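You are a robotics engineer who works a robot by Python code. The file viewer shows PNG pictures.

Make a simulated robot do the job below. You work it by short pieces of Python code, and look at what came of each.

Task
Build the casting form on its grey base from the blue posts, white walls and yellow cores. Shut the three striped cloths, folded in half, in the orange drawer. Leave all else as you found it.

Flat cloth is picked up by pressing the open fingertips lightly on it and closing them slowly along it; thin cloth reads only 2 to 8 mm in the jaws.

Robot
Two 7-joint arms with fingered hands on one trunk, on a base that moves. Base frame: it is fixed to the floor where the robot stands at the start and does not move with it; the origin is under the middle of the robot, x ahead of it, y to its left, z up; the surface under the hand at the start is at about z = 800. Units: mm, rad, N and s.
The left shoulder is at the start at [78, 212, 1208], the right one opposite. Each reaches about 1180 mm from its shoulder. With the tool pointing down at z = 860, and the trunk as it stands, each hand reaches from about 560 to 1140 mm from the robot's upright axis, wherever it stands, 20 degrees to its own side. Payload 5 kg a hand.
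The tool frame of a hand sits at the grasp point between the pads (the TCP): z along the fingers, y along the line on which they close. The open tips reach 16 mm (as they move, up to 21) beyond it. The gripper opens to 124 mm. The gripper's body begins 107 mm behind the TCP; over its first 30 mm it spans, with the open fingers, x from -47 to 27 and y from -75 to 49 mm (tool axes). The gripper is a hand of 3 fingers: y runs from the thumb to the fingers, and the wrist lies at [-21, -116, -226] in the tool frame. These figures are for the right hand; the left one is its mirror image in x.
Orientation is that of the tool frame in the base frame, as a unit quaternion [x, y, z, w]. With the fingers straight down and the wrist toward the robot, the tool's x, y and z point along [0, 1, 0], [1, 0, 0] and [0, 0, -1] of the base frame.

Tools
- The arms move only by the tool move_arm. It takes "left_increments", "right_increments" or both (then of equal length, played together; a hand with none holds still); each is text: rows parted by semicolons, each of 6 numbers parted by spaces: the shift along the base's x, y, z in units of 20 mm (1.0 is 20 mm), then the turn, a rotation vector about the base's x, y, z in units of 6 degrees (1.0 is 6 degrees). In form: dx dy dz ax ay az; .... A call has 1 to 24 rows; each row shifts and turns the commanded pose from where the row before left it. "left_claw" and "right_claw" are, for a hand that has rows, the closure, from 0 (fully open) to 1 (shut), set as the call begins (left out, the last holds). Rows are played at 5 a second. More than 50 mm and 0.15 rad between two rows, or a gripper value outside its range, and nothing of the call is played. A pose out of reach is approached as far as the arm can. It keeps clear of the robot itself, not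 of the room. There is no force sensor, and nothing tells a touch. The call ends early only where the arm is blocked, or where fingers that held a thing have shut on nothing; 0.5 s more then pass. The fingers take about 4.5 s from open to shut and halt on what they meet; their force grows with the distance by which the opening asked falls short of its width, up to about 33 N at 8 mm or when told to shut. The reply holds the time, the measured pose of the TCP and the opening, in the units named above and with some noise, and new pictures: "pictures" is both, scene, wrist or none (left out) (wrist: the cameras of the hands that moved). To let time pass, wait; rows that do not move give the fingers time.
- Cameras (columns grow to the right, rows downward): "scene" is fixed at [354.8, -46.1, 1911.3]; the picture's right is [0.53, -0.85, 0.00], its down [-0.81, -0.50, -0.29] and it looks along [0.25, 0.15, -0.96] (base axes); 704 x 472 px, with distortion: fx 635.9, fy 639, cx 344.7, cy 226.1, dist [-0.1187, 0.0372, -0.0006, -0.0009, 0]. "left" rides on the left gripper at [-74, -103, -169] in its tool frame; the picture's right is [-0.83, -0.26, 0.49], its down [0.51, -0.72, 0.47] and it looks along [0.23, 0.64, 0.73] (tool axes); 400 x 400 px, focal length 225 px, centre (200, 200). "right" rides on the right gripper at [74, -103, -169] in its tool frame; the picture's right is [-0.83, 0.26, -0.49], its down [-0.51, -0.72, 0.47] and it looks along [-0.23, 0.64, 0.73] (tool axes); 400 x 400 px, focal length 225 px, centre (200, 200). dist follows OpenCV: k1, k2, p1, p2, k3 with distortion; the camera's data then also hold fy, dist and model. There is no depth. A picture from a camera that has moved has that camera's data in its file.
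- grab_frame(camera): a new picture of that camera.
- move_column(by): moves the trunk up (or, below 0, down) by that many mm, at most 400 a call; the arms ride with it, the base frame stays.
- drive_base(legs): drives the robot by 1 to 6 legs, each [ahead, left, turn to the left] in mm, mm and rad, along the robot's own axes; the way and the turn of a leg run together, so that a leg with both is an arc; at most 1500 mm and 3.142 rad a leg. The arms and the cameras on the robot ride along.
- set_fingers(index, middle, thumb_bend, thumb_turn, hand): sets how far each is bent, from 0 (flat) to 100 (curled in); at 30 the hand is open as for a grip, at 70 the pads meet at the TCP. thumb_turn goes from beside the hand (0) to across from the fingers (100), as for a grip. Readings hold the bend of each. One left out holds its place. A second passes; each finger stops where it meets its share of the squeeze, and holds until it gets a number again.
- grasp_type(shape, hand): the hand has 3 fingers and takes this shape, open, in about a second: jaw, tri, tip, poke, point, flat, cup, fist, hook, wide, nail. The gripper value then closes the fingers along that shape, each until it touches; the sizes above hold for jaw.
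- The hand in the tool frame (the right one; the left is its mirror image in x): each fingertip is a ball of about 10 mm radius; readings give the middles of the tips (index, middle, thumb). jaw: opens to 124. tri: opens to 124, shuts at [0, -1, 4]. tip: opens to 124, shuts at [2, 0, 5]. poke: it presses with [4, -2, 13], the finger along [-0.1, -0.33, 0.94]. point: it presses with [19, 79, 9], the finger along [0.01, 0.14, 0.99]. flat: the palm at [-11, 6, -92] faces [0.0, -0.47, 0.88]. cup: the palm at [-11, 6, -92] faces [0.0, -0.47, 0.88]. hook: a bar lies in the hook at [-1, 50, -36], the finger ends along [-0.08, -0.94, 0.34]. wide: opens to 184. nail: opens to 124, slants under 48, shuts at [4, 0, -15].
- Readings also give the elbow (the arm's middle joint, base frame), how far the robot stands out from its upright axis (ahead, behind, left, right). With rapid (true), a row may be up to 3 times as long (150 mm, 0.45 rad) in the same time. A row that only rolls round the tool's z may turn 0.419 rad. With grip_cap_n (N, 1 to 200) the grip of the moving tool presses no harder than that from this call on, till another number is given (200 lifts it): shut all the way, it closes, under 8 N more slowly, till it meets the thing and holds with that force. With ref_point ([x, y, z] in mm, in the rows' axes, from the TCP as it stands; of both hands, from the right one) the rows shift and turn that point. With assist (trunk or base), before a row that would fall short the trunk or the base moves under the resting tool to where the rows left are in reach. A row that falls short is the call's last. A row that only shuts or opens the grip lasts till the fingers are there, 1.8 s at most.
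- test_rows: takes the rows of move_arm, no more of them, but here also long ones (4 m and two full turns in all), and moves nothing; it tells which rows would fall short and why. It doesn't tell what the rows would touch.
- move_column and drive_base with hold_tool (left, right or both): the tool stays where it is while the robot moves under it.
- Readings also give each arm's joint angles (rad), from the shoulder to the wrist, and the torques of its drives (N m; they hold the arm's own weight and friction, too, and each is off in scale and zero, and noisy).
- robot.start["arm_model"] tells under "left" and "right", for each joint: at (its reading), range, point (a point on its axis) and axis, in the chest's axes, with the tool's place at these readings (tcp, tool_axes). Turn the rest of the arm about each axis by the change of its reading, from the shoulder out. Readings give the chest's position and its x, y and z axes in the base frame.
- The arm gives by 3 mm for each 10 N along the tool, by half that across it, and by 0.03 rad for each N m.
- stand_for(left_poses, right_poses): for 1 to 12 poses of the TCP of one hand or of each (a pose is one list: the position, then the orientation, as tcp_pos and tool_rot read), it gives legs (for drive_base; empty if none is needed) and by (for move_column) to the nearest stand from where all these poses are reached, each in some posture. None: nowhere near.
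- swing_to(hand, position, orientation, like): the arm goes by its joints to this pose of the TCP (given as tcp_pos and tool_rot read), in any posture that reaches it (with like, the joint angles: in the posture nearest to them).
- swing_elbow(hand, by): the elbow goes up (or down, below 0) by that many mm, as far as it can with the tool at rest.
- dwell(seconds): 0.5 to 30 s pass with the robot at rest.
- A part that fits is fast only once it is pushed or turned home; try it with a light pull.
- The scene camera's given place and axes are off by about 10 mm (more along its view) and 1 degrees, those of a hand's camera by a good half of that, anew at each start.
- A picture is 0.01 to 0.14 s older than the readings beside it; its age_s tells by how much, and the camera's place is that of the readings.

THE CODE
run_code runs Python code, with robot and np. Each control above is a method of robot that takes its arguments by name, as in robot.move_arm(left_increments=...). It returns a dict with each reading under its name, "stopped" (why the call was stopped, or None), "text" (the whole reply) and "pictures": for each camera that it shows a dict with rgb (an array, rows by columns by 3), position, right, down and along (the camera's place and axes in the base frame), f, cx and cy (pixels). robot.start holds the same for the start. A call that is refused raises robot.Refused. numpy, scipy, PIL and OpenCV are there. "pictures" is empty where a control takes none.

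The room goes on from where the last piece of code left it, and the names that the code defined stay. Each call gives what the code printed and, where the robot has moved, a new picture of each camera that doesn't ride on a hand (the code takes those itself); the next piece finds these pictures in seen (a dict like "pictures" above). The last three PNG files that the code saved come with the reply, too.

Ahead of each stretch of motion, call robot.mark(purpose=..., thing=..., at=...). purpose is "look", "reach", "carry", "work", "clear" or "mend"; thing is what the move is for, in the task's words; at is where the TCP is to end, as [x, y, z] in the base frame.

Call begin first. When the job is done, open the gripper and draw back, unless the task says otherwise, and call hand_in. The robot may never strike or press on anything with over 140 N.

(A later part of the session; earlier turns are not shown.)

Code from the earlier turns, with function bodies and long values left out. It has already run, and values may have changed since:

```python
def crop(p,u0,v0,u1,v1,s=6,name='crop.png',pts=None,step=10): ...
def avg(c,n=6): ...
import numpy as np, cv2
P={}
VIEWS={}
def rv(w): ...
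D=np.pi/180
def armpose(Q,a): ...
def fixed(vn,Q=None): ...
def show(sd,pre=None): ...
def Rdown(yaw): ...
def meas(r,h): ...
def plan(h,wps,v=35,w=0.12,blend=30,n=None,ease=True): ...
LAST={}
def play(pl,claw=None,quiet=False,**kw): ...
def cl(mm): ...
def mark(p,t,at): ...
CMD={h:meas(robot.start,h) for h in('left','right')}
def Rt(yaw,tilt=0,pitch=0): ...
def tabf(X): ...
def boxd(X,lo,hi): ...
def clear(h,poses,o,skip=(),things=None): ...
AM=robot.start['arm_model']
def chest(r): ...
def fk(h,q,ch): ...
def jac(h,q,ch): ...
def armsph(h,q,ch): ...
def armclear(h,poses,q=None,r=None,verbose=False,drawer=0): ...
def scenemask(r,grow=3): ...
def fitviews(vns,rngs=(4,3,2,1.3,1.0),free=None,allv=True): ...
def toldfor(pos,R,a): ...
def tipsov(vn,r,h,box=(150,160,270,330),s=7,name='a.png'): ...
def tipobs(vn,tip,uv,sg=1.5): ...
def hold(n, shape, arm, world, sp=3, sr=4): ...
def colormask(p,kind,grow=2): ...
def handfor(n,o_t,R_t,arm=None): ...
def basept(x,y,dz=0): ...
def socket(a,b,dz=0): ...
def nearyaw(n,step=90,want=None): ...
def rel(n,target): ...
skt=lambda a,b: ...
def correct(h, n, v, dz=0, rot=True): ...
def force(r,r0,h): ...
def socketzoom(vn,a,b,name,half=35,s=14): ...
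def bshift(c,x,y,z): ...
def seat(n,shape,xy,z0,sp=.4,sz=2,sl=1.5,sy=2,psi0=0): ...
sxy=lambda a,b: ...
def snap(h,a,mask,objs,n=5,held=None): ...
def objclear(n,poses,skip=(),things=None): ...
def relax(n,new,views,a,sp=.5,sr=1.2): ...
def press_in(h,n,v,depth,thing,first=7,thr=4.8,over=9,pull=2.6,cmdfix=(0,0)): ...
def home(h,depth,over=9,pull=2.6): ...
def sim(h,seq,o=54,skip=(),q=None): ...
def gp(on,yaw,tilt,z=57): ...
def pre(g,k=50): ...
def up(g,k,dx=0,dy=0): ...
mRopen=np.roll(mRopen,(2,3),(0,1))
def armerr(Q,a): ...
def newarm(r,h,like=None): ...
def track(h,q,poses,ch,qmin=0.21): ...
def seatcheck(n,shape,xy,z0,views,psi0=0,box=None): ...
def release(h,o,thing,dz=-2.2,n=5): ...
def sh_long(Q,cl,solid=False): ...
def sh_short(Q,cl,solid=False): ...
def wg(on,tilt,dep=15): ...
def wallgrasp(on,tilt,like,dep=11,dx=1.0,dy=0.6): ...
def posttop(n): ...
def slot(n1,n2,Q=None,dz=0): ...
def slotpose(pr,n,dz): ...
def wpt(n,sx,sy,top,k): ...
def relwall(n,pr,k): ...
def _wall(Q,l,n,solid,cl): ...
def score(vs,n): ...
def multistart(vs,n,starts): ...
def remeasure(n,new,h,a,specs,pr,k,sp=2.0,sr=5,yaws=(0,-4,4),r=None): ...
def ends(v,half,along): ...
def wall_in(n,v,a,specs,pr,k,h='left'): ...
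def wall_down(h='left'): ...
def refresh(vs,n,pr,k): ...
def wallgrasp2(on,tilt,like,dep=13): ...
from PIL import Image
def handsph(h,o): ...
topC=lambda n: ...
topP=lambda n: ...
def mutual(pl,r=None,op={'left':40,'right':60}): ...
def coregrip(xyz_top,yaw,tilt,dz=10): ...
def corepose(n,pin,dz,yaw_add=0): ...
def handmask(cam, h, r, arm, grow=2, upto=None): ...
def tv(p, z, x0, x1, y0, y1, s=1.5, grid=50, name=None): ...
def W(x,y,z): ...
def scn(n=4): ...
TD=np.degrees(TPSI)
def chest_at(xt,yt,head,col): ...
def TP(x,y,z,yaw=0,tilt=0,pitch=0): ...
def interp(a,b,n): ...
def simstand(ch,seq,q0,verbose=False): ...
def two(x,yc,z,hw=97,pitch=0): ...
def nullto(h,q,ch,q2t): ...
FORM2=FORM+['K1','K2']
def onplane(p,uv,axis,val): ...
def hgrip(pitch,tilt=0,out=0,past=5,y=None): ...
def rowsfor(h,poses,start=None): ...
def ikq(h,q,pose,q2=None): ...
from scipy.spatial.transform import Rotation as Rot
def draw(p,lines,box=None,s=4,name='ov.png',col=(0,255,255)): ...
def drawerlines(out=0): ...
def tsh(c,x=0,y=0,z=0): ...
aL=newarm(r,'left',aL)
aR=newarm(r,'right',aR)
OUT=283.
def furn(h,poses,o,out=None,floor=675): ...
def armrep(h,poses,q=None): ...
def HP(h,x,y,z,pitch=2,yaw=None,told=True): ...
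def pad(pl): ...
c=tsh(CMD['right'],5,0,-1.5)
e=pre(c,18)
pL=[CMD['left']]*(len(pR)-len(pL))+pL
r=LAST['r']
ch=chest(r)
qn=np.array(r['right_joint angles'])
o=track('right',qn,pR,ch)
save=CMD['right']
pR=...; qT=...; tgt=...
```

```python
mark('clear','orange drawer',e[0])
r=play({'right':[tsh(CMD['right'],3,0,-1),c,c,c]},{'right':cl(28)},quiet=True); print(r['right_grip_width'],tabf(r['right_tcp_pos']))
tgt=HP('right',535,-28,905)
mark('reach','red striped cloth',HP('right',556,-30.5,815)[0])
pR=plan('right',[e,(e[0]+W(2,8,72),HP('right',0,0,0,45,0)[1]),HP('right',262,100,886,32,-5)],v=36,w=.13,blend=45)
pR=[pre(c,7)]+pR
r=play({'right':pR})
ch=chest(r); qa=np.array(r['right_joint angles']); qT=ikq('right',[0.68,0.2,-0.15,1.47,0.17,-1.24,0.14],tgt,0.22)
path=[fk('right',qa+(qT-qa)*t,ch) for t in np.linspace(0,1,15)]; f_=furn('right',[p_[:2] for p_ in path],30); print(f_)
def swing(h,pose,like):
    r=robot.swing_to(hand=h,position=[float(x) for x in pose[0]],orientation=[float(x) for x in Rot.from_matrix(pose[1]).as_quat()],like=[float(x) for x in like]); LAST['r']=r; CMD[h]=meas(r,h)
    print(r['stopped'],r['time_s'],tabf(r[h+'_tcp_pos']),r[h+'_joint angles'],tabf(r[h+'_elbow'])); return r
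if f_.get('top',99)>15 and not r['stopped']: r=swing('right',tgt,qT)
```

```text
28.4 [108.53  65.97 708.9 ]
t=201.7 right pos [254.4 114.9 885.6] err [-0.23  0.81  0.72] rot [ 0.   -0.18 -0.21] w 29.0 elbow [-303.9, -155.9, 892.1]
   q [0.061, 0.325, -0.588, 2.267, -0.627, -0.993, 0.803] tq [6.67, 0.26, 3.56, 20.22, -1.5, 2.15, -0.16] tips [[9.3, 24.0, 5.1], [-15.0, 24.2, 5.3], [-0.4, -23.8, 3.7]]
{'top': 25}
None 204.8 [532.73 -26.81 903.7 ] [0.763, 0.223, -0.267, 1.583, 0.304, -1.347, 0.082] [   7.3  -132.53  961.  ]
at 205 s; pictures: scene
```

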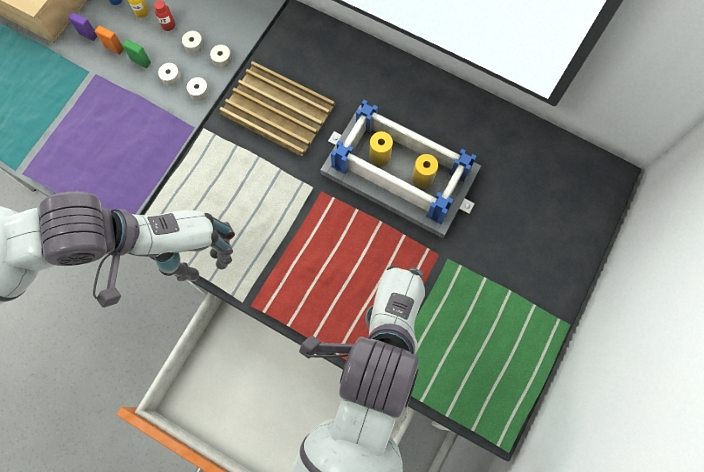

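```python
gL=HP('left',557,164,830); gR=HP('right',556,-31,830)
pL=plan('left',[HP('left',535,180,872),gL],v=28,blend=40); pR=plan('right',[gR],n=len(pL))
print(mutual({'left':pL,'right':pR},op={'left':44,'right':44}))
mark('reach','red striped cloth',HP('right',556,-31,815)[0])
r=play({'left':pL,'right':pR},{'left':cl(44),'right':cl(44)})
def lr(name='lr.png',n=3): Image.fromarray(np.hstack([avg('left',n)['rgb'],avg('right',n)['rgb']]).astype(np.uint8)).resize((1600,800)).save(name)
lr()
aL=newarm(r,'left',aL); aR=newarm(r,'right',aR); vL=snap('left',aL,VIEWS['L3']['mask'],FORM2); vR=snap('right',aR,mRopen,FORM2)
sd=fitviews([vL,vR],free=[aL,aR],rngs=(3,2,1.5,1),allv=False); show(sd,[aL,aR]); print(tabf(armpose(P,aL)[0]),tabf(armpose(P,aR)[0]))
```

```text
[194, 175, 138, 101, 66, 41, 32, 28]
t=206.9 left pos [546.9 188.5 833.4] err [-0.22 -0.82  0.91] rot [ 0.22  0.01 -0.19] w 40.6 elbow [103.0, 522.1, 1025.1]
   q [0.979, 0.349, -0.909, 1.445, 0.281, -1.203, 0.815] tq [29.43, 1.93, 17.31, 9.73, -0.95, 1.03, 0.51] tips [[-8.7, 31.2, 5.1], [14.8, 30.8, 5.1], [0.2, -31.9, 4.2]]
t=206.9 right pos [555.3  -2.6 828.7] err [ 0.49 -0.53 -0.18] rot [-0.37 -0.12 -0.27] w 42.6 elbow [11.1, -129.8, 959.0]
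   q [0.757, 0.222, -0.311, 1.421, 0.293, -1.175, 0.08] tq [36.26, 1.87, 6.56, 20.06, -0.36, 2.05, -0.26] tips [[9.0, 32.5, 5.5], [-14.3, 32.1, 4.7], [-1.3, -33.1, 3.7]]
aL202.a -0.24(0.04); aL202.b -0.13(0.06); aL202.c 0.08(0.08); aL202.x -0.36(0.21); aL202.y 2.38(0.35); aL202.z -0.81(0.28); aR203.a -0.12(0.04); aR203.b 0.14(0.06); aR203.c 0.12(0.07); aR203.x -0.73(0.23); aR203.y -1.18(0.26); aR203.z 0.87(0.26)
[556.43 165.19 831.52] [554.38 -33.65 830.49]
at 207 s; pictures: scene, lr.png
```

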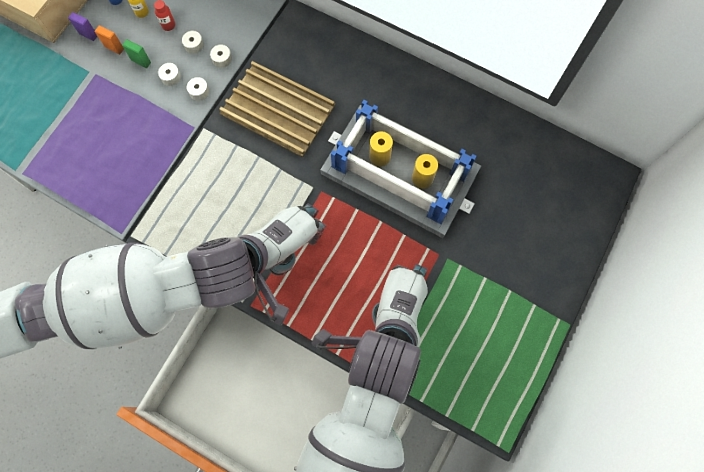

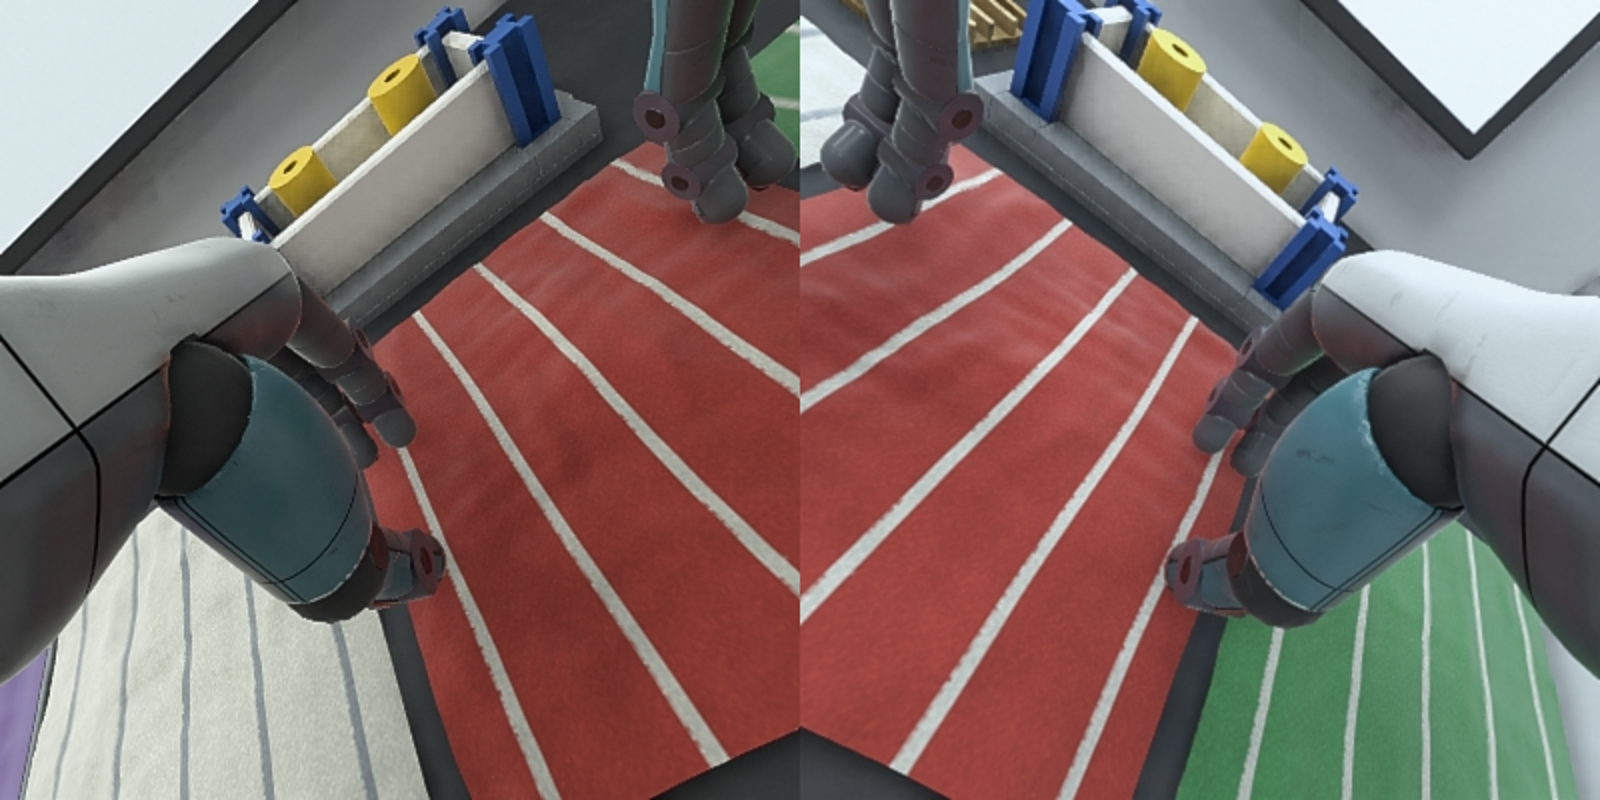

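```python
r0=LAST['r']
gL=HP('left',557,162,814,1); gR=HP('right',556,-30,814,1)
r=play({'left':[up(gL,k) for k in(9,4,1,0)],'right':[up(gR,k) for k in(9,4,1,0)]})
print(force(r,r0,'left'),force(r,r0,'right'))
lr()
```

```text
t=208.1 left pos [547.  184.7 816.9] err [-0.63 -0.64  1.02] rot [-0.11 -0.08 -0.17] w 40.9 elbow [103.0, 513.9, 1022.1]
   q [0.976, 0.332, -0.911, 1.403, 0.286, -1.183, 0.808] tq [29.48, 0.56, 16.03, 9.23, -0.67, 0.78, 0.35] tips [[-8.7, 31.2, 5.1], [14.8, 30.8, 5.1], [0.2, -31.9, 4.2]]
t=208.1 right pos [556.9   1.1 813.8] err [ 0.16 -0.03  1.59] rot [-0.05  0.06  0.07] w 45.9 elbow [14.9, -125.0, 960.0]
   q [0.764, 0.211, -0.316, 1.377, 0.298, -1.161, 0.075] tq [34.28, 0.85, 5.17, 17.28, -0.18, 1.26, -0.25] tips [[9.0, 32.5, 5.5], [-14.3, 32.1, 4.7], [-1.4, -33.0, 3.5]]
[ 1.7  -1.96 -1.89] [ 3.4   1.41 -5.4 ]
at 208 s; pictures: scene, lr.png
```

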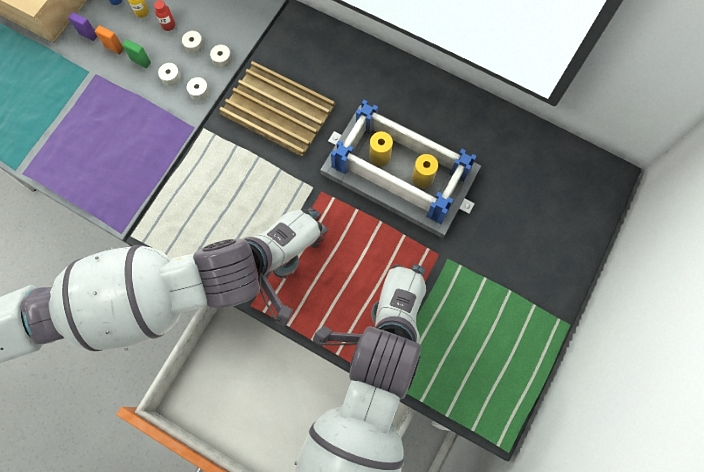

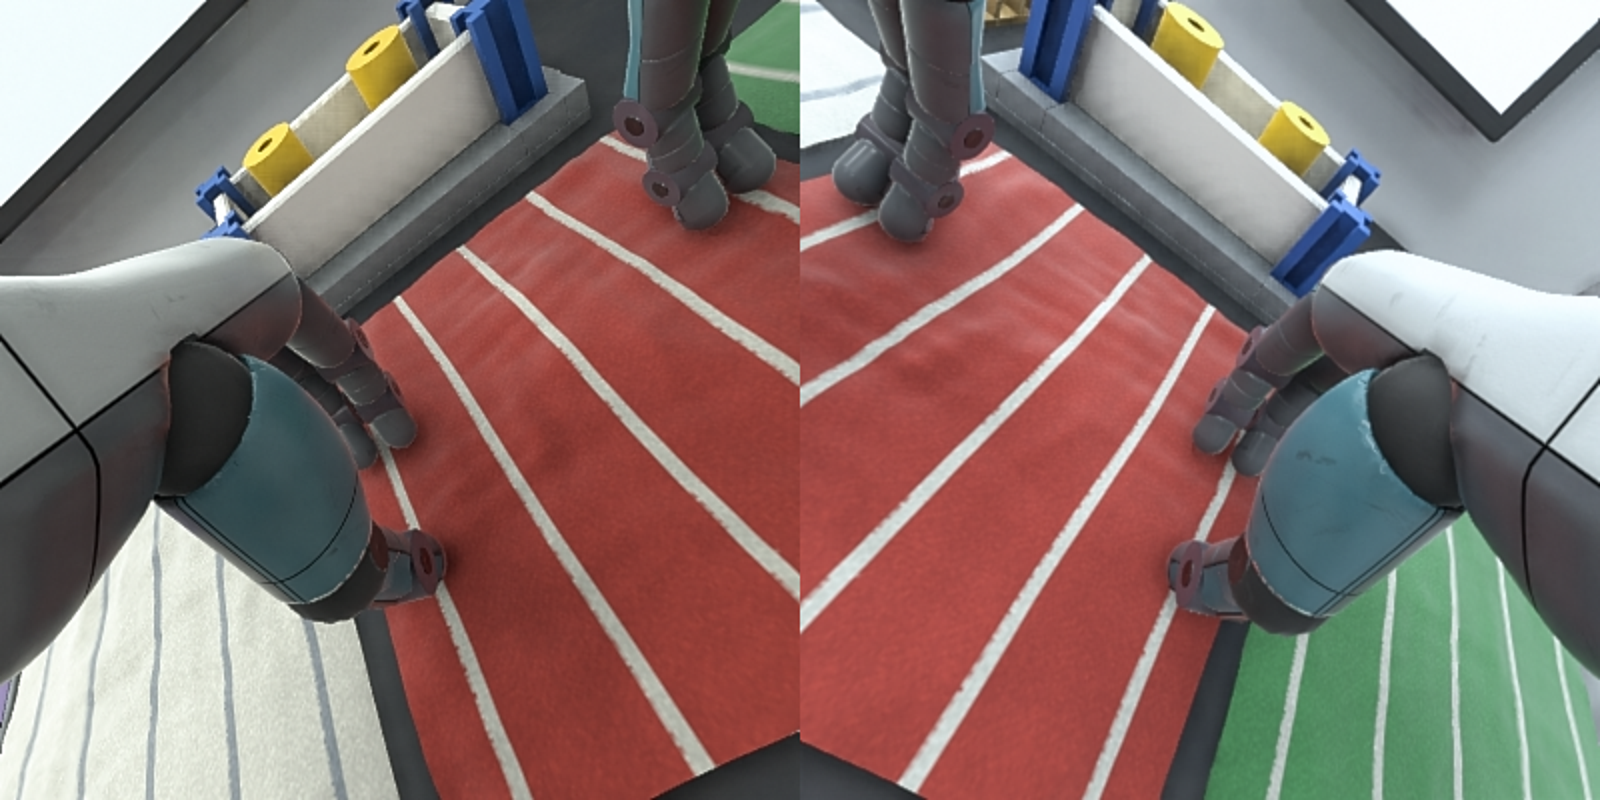

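```python
gL=up(gL,-2); gR=up(gR,-.7)
r=play({'left':[gL],'right':[gR]}); print(force(r,r0,'left'),force(r,r0,'right'))
mark('work','red striped cloth',gR[0])
r=play({'left':[gL]*9,'right':[gR]*9},{'left':1.0,'right':1.0},grip_cap_n=22); print(force(r,r0,'left'),force(r,r0,'right'))
lr()
```

```text
t=208.8 left pos [547.  184.9 816.6] err [-0.63 -0.44  2.72] rot [-0.18  0.   -0.34] w 43.2 elbow [103.0, 513.1, 1022.1]
   q [0.976, 0.332, -0.911, 1.4, 0.29, -1.183, 0.805] tq [26.96, 0.55, 13.83, 7.89, -0.38, 0.53, 0.36] tips [[-8.7, 31.2, 5.1], [14.8, 30.8, 5.1], [0.6, -32.5, 2.7]]
t=208.8 right pos [556.4   0.8 814.3] err [-0.34 -0.33  2.79] rot [-0.05  0.06  0.07] w 43.9 elbow [14.9, -125.0, 960.0]
   q [0.764, 0.211, -0.316, 1.377, 0.298, -1.162, 0.075] tq [34.26, 1.31, 4.67, 17.59, -0.05, 1.29, -0.12] tips [[9.0, 32.5, 5.5], [-14.3, 32.1, 4.7], [-1.1, -31.6, 4.3]]
[ 2.06 -2.74 -5.83] [ 2.22  1.22 -4.71]
time_s: 211.9
left_tcp_pos: [547.4, 184.0, 817.6]
left_tool_rot: [0.728, 0.685, 0.006, 0.008]
left_grip_width: 0.0
left_shape: jaw
left_bend: [70.0, 71.0, 70.0, 100.0]
left_fingertips: [[-9.3, 3.9, 5.8], [14.9, 1.5, 4.8], [0.9, -10.6, 5.0]]
left_joint angles: [0.976, 0.33, -0.911, 1.403, 0.288, -1.185, 0.806]
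left_joint torques: [29.12, 1.59, 16.29, 8.86, -0.94, 0.88, 0.45]
left_elbow: [103.0, 513.1, 1022.1]
right_tcp_pos: [557.4, 1.4, 814.4]
right_tool_rot: [0.65, 0.76, 0.007, 0.004]
right_grip_width: 0.0
right_shape: jaw
right_bend: [71.0, 72.0, 70.0, 100.0]
right_fingertips: [[11.4, 0.8, 5.
t=211.9 left pos [547.4 184.  817.6] err [-0.23 -1.34  3.72] rot [-0.11 -0.08 -0.17] w 0.0 elbow [103.0, 513.1, 1022.1]
   q [0.976, 0.33, -0.911, 1.403, 0.288, -1.185, 0.806] tq [29.12, 1.59, 16.29, 8.86, -0.94, 0.88, 0.45] tips [[-9.3, 3.9, 5.8], [14.9, 1.5, 4.8], [0.9, -10.6, 5.0]]
t=211.9 right pos [557.4   1.4 814.4] err [0.66 0.27 2.89] rot [0.1  0.23 0.07] w 0.0 elbow [16.0, -125.0, 959.9]
   q [0.766, 0.211, -0.316, 1.379, 0.298, -1.164, 0.077] tq [35.43, 0.65, 6.53, 19.24, -0.55, 1.89, -0.33] tips [[11.4, 0.8, 5.1], [-15.8, -0.4, 3.9], [-1.4, -8.2, 4.6]]
STOPPED stopped in row 1 (left hand): the held thing left the tool; the commanded pose is now the measured one
[ 1.86 -1.   -2.21] [ 1.65  1.04 -2.05]
at 212 s; pictures: scene, lr.png
```

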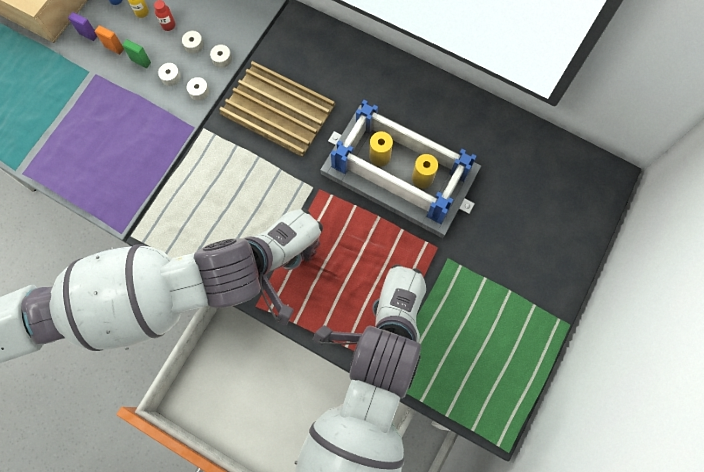

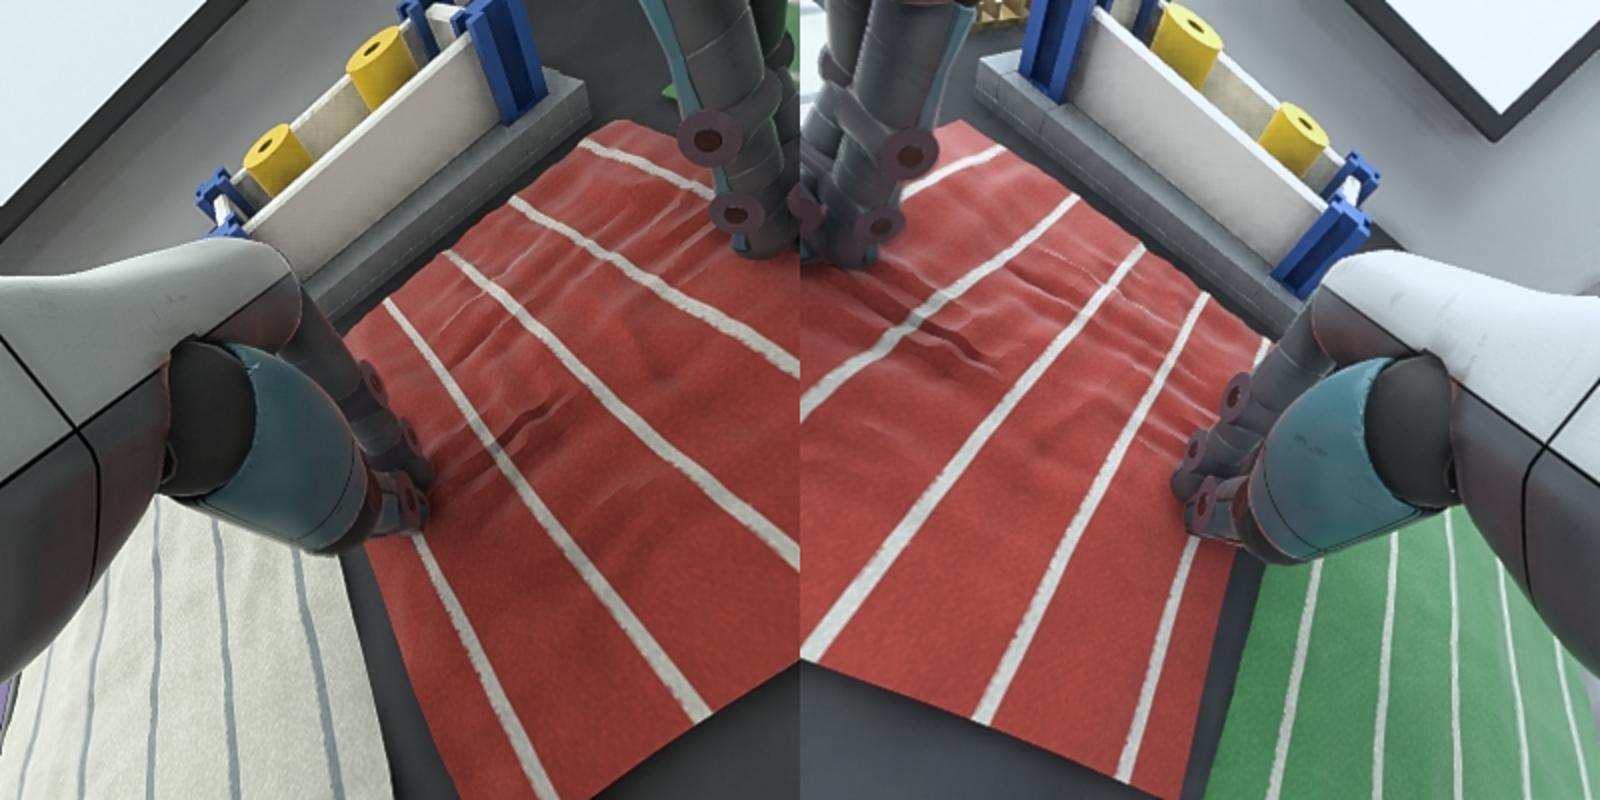

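```python
r=LAST['r']; print(CMD['left'][0],CMD['right'][0])
for h in('left','right'): CMD[h]=meas(r,h)
aL=newarm(r,'left',aL); aR=newarm(r,'right',aR); vL=snap('left',aL,VIEWS['L3']['mask'],FORM2); vR=snap('right',aR,mRopen,FORM2)
A_=crop(fixed(vL),150,190,290,300,6,None); B_=crop(fixed(vR),130,190,270,300,6,None)
C_=crop(fixed(vL),300,50,400,160,6,None); D_=crop(fixed(vR),0,50,100,160,6,None)
Image.fromarray(np.hstack([A_,B_]).astype(np.uint8)).save('a.png'); Image.fromarray(np.hstack([C_,D_]).astype(np.uint8)).save('b.png')
T=[tv(fixed(v_),803,400,720,-90,220,2,50) for v_ in(vL,vR)]+[tv(scn(4),803,400,720,-90,220,2,50)]
Image.fromarray(np.hstack(T)).save('tv.png')
```

```text
[547.63 185.34 813.88] [556.74   1.13 811.51]
at 216 s; pictures: a.png, b.png, tv.png
```

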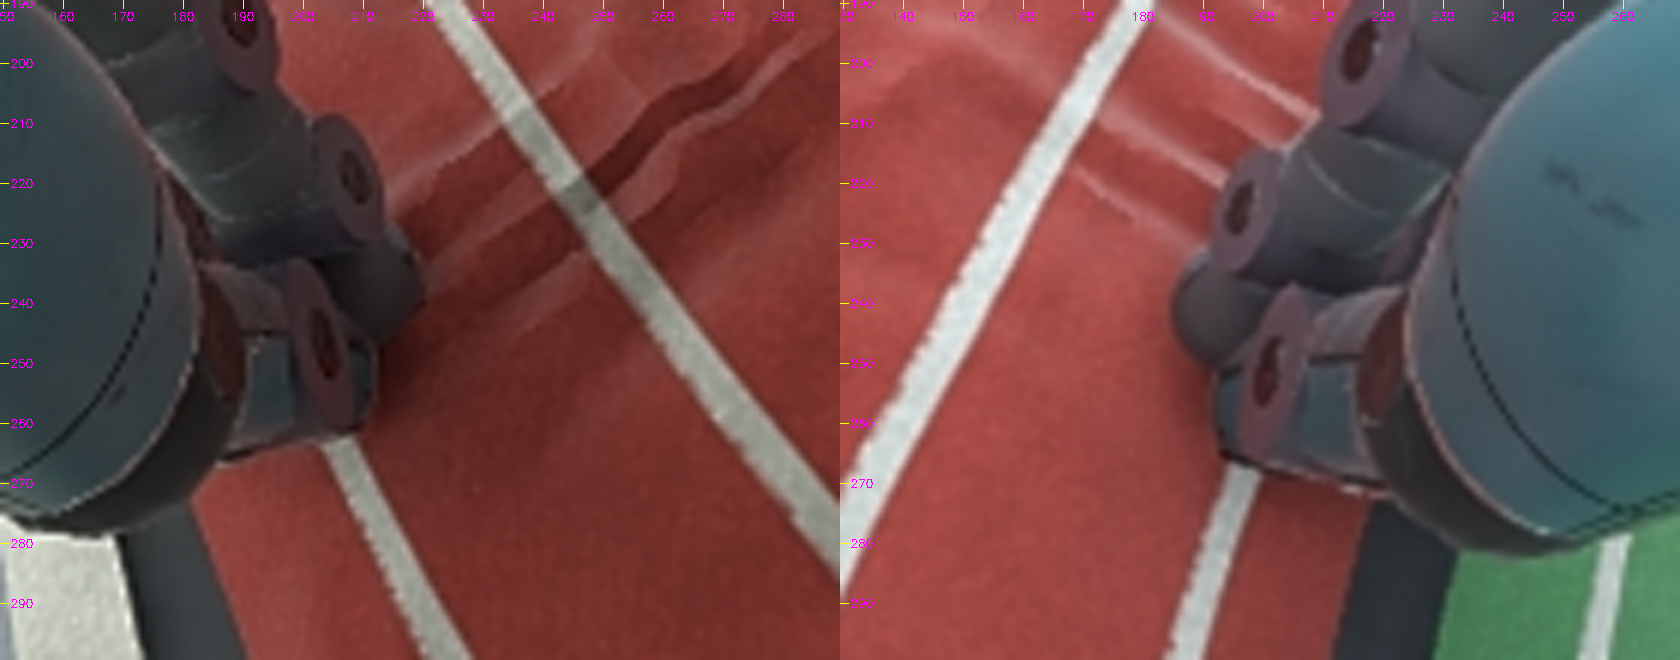

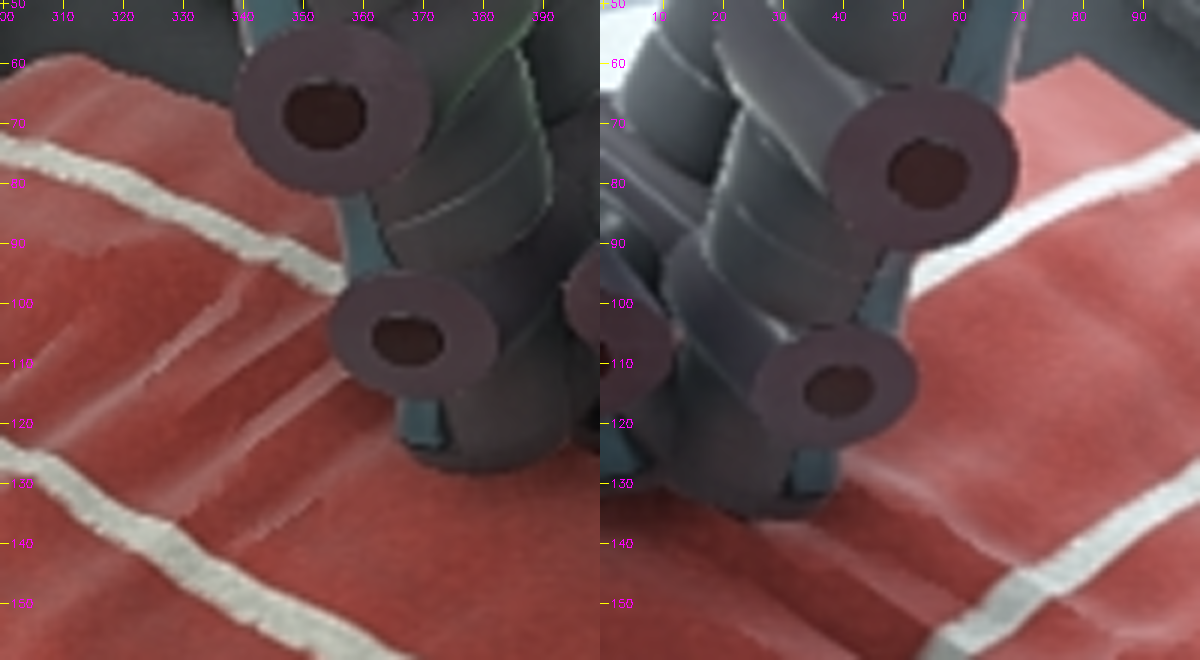

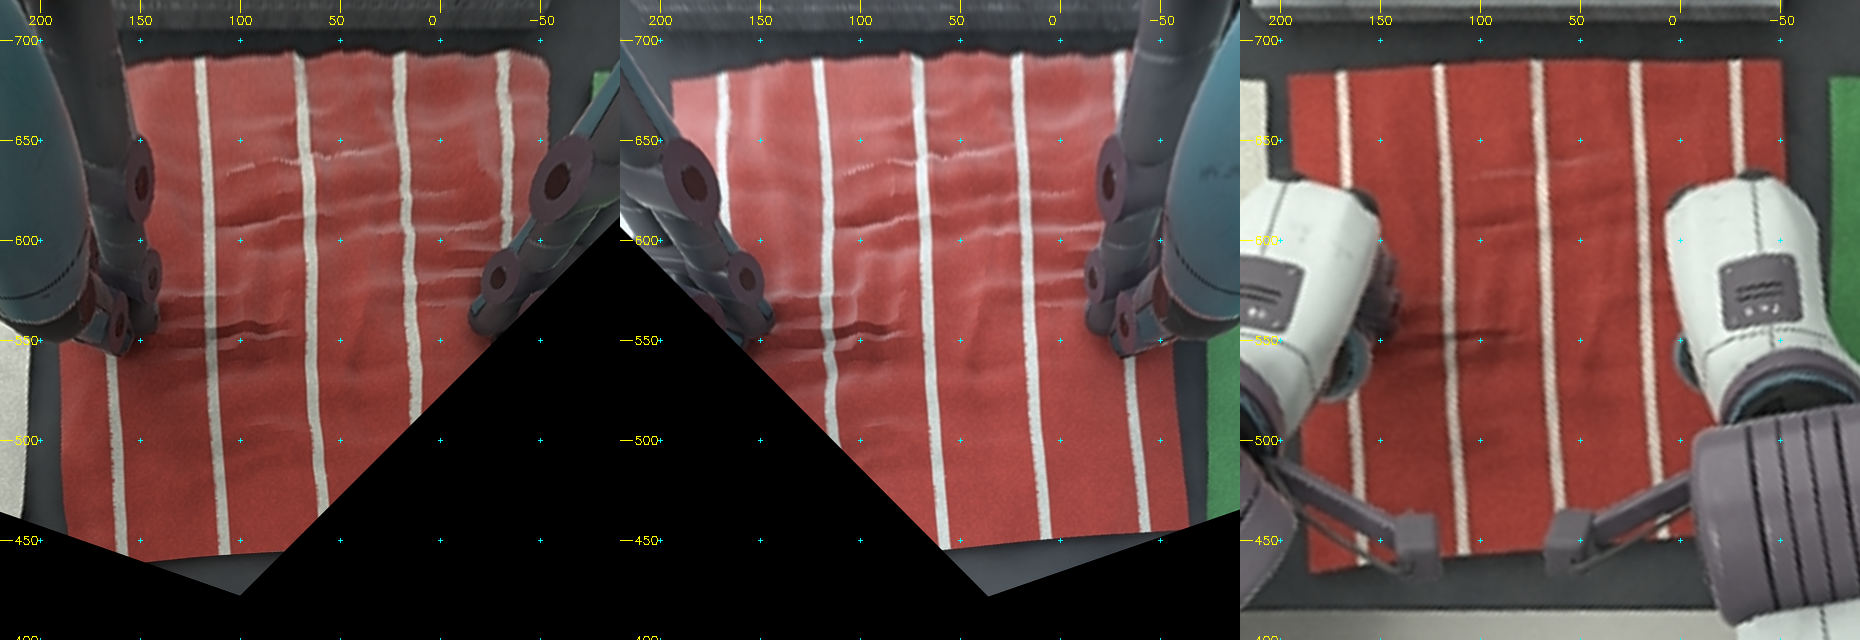

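```python
mark('mend','red striped cloth',CMD['right'][0]+[0,0,15])
cL,cR=CMD['left'],CMD['right']
r=play({'left':[up(cL,k) for k in(5,11,15)],'right':[up(cR,k) for k in(5,11,15)]})
lr()
```

```text
t=217.3 left pos [547.2 184.9 830.8] err [-0.2  0.9 -1.8] rot [-0.08 -0.08 -0.  ] w 0.0 elbow [105.0, 515.1, 1024.9]
   q [0.983, 0.335, -0.902, 1.426, 0.293, -1.208, 0.803] tq [30.41, 1.34, 17.32, 9.9, -0.79, 0.87, 0.37] tips [[-9.1, 5.9, 5.1], [15.6, 5.9, 5.0], [1.4, -7.9, 3.9]]
t=217.3 right pos [557.    1.6 828.7] err [-0.4  0.2 -0.7] rot [-0.07 -0.09 -0.  ] w 0.0 elbow [18.1, -125.9, 962.2]
   q [0.773, 0.213, -0.312, 1.401, 0.3, -1.192, 0.08] tq [37.41, 1.8, 6.09, 19.75, -0.37, 1.86, -0.18] tips [[11.4, 0.8, 5.1], [-15.8, -0.4, 3.9], [-1.4, -8.2, 4.6]]
at 218 s; pictures: scene, lr.png
```

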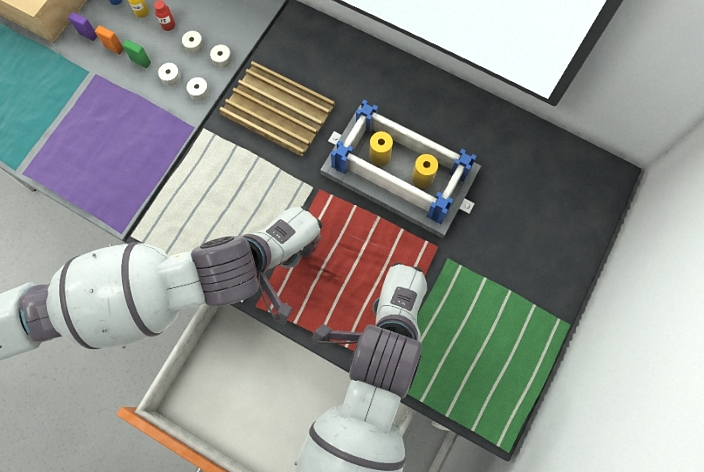

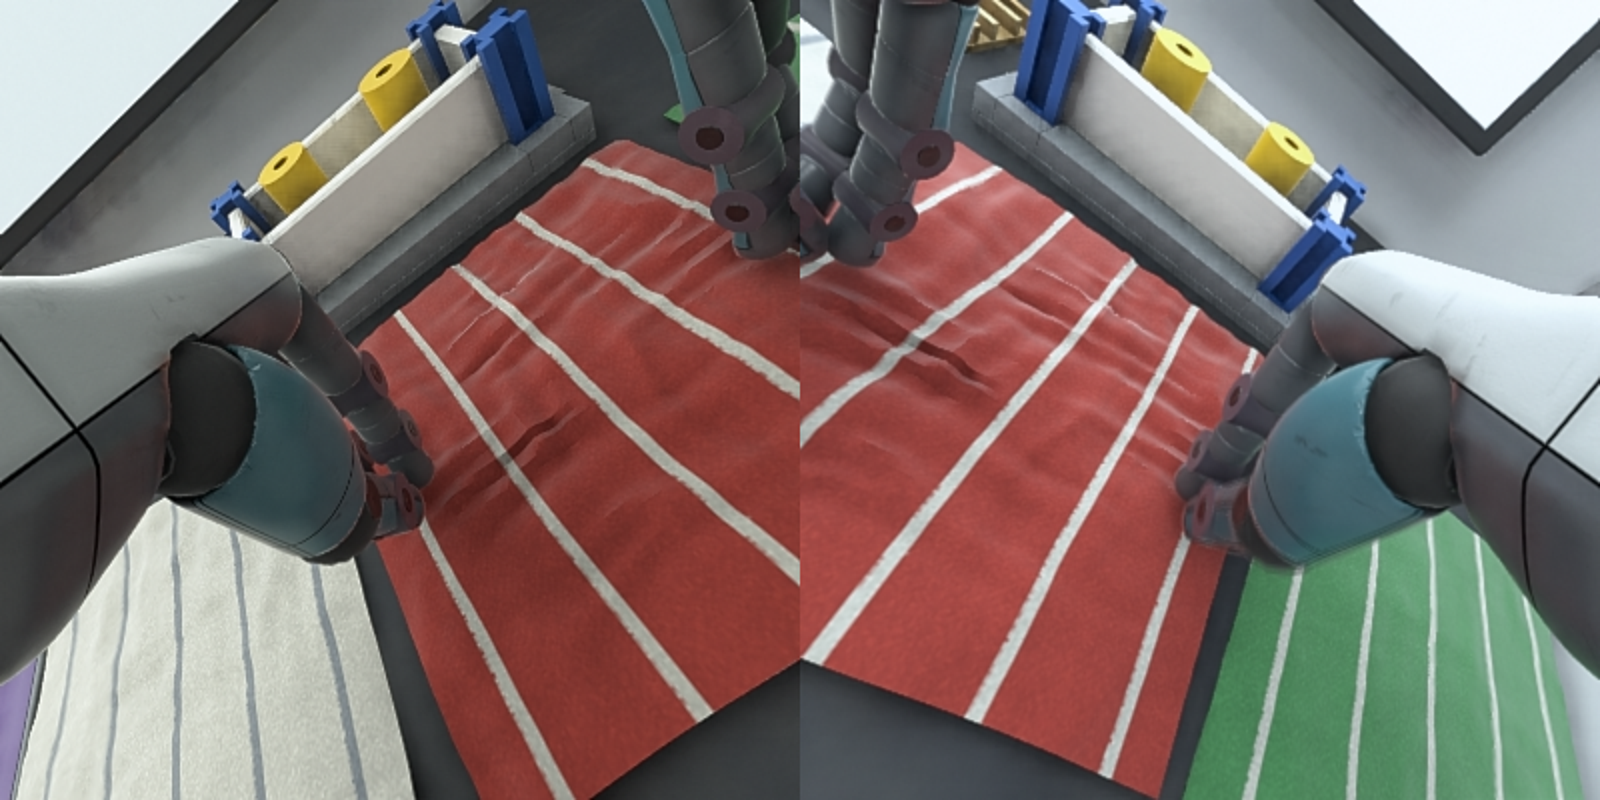

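```python
r=LAST['r']; vLp,vRp=vL,vR
def views(fit=True,n=4):
    global aL,aR
    r=LAST['r']; aL=newarm(r,'left',aL); aR=newarm(r,'right',aR); vL=snap('left',aL,VIEWS['L3']['mask'],FORM2,n); vR=snap('right',aR,mRopen,FORM2,n)
    return vL,vR
vL,vR=views()
T=[tv(fixed(v_),803,400,720,-90,220,2,50) for v_ in(vL,vR)]+[tv(scn(4),803,400,720,-90,220,2,50)]
Image.fromarray(np.hstack(T)).save('tv.png')
A_=crop(fixed(vL),150,190,290,300,6,None); B_=crop(fixed(vR),130,190,270,300,6,None)
C_=crop(fixed(vL),300,50,400,160,6,None); D_=crop(fixed(vR),0,50,100,160,6,None)
Image.fromarray(np.hstack([A_,B_]).astype(np.uint8)).save('a.png'); Image.fromarray(np.hstack([C_,D_]).astype(np.uint8)).save('b.png')
```

```text
at 221 s; pictures: tv.png, a.png, b.png
```

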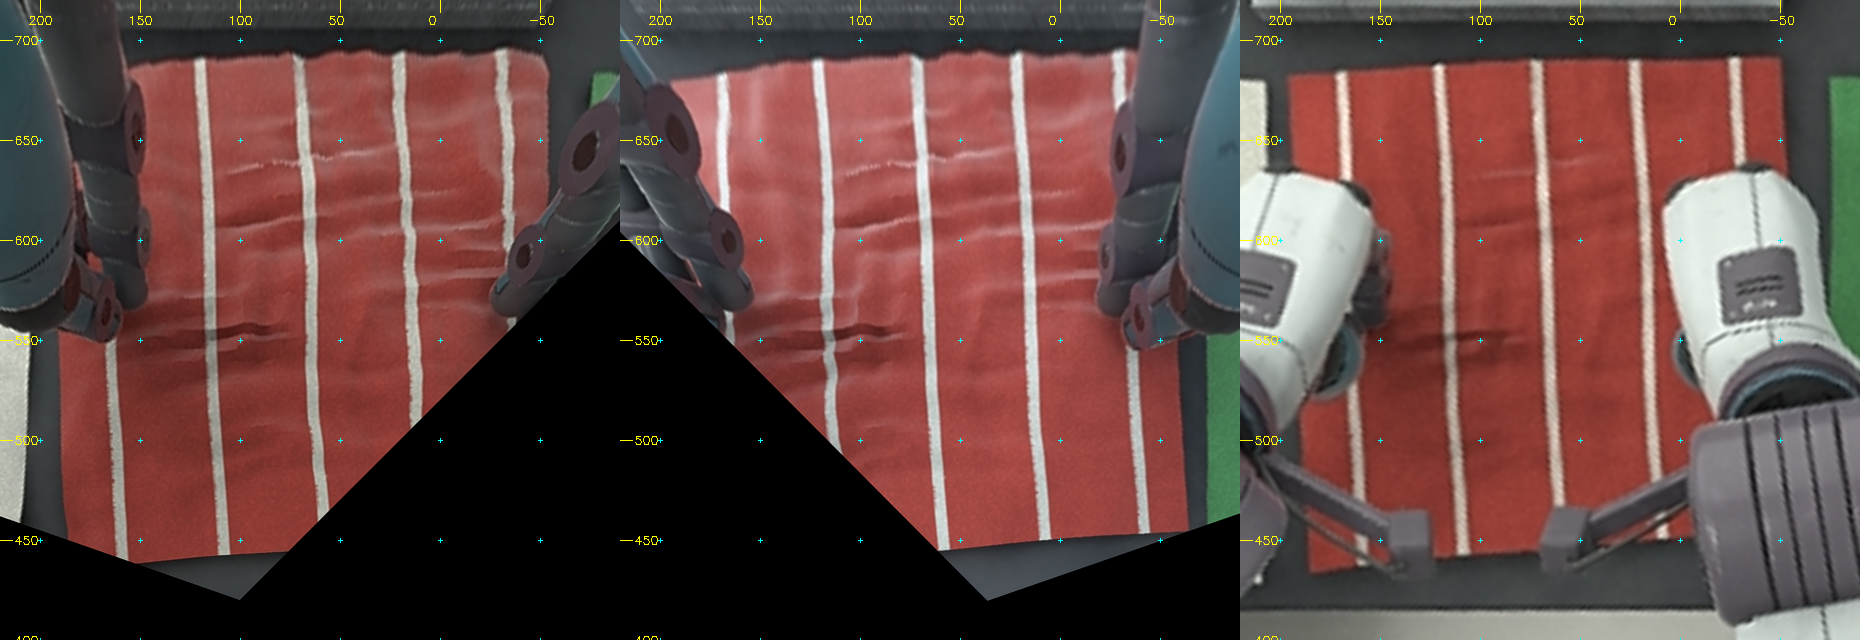

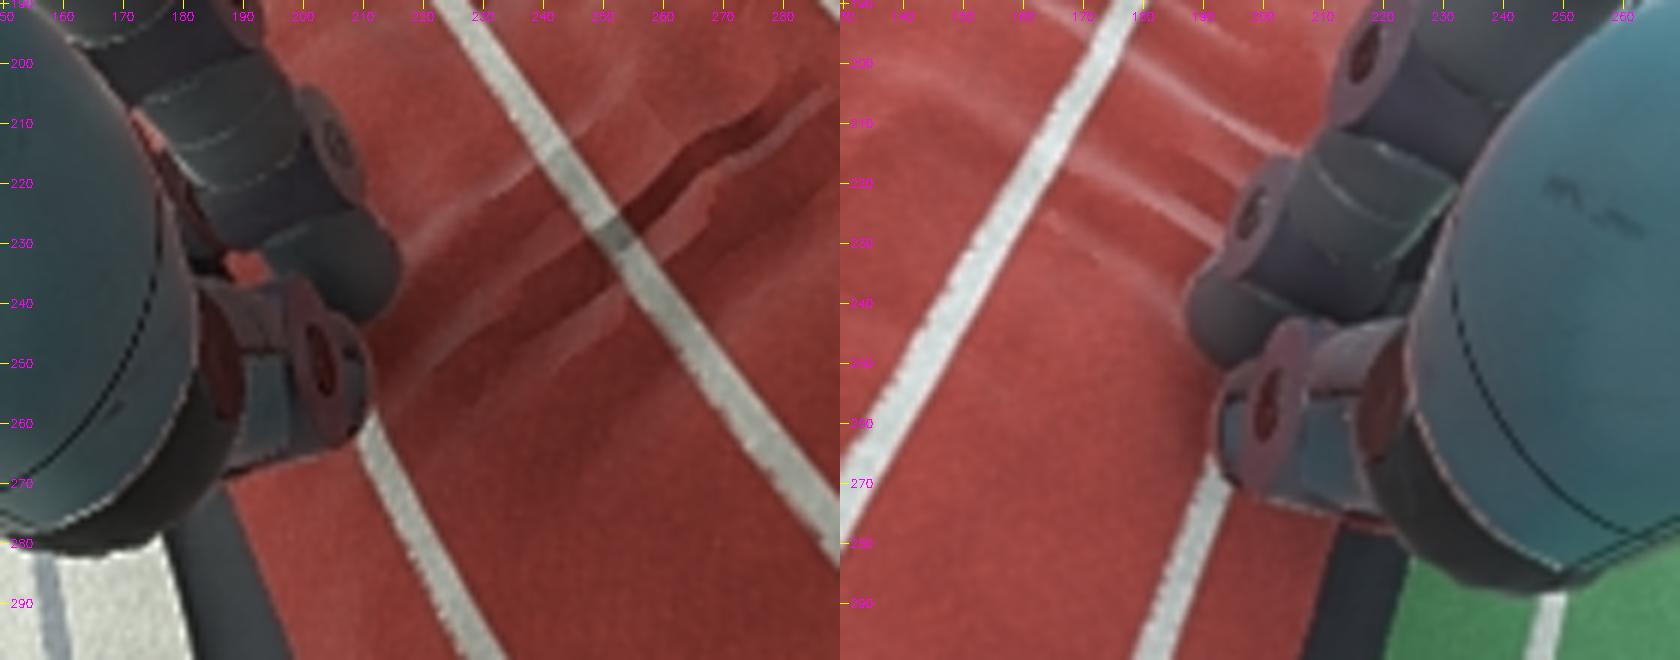

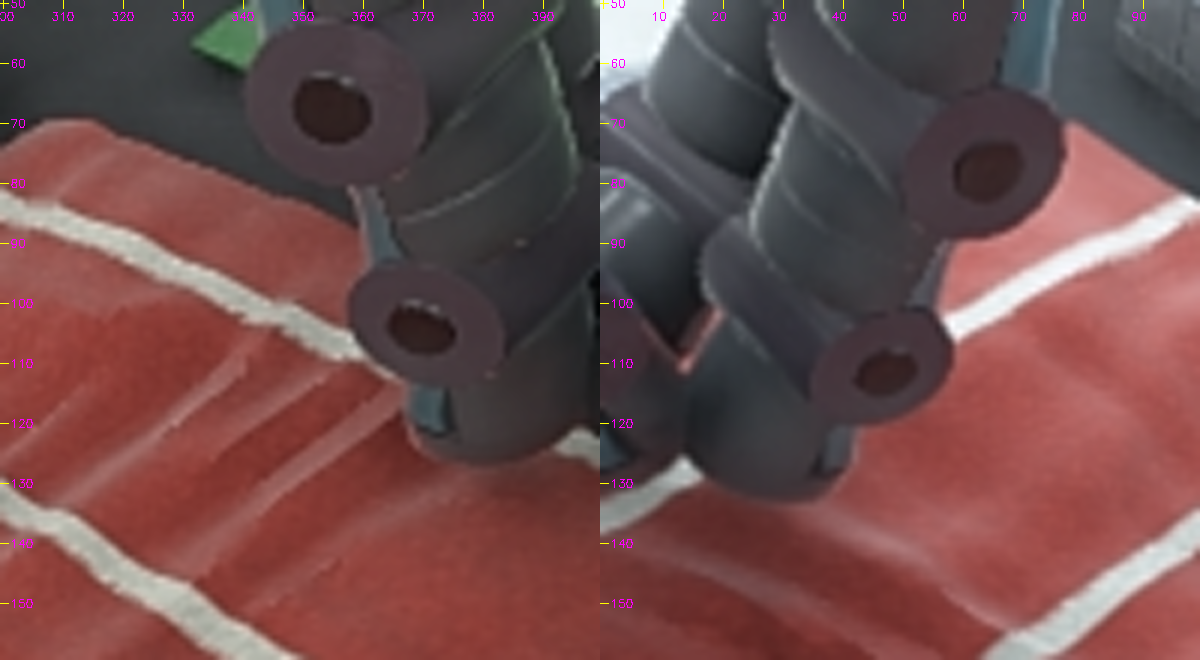

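```python
print(list(VIEWS)[-8:])
ks=list(VIEWS); b4L=[k for k in ks if k.startswith('L')][-3]; b4R=[k for k in ks if k.startswith('R')][-3]; print(b4L,b4R)
def enh(im):
    g=im[...,0].astype(np.float32); g=np.log(g+5); g=cv2.GaussianBlur(g,(0,0),1.2)-cv2.GaussianBlur(g,(0,0),25); return np.clip(128+g*900,0,255).astype(np.uint8)
T=[enh(tv(fixed(v_),803,420,710,-70,200,2.6,0)) for v_ in(b4L,vL)]; T2=[enh(tv(fixed(v_),803,420,710,-70,200,2.6,0)) for v_ in(b4R,vR)]
Image.fromarray(np.hstack(T)).save('a.png'); Image.fromarray(np.hstack(T2)).save('b.png')
```

```text
['L199', 'R201', 'L204', 'R205', 'L208', 'R209', 'L212', 'R213']
L204 R205
at 221 s; pictures: a.png, b.png
```

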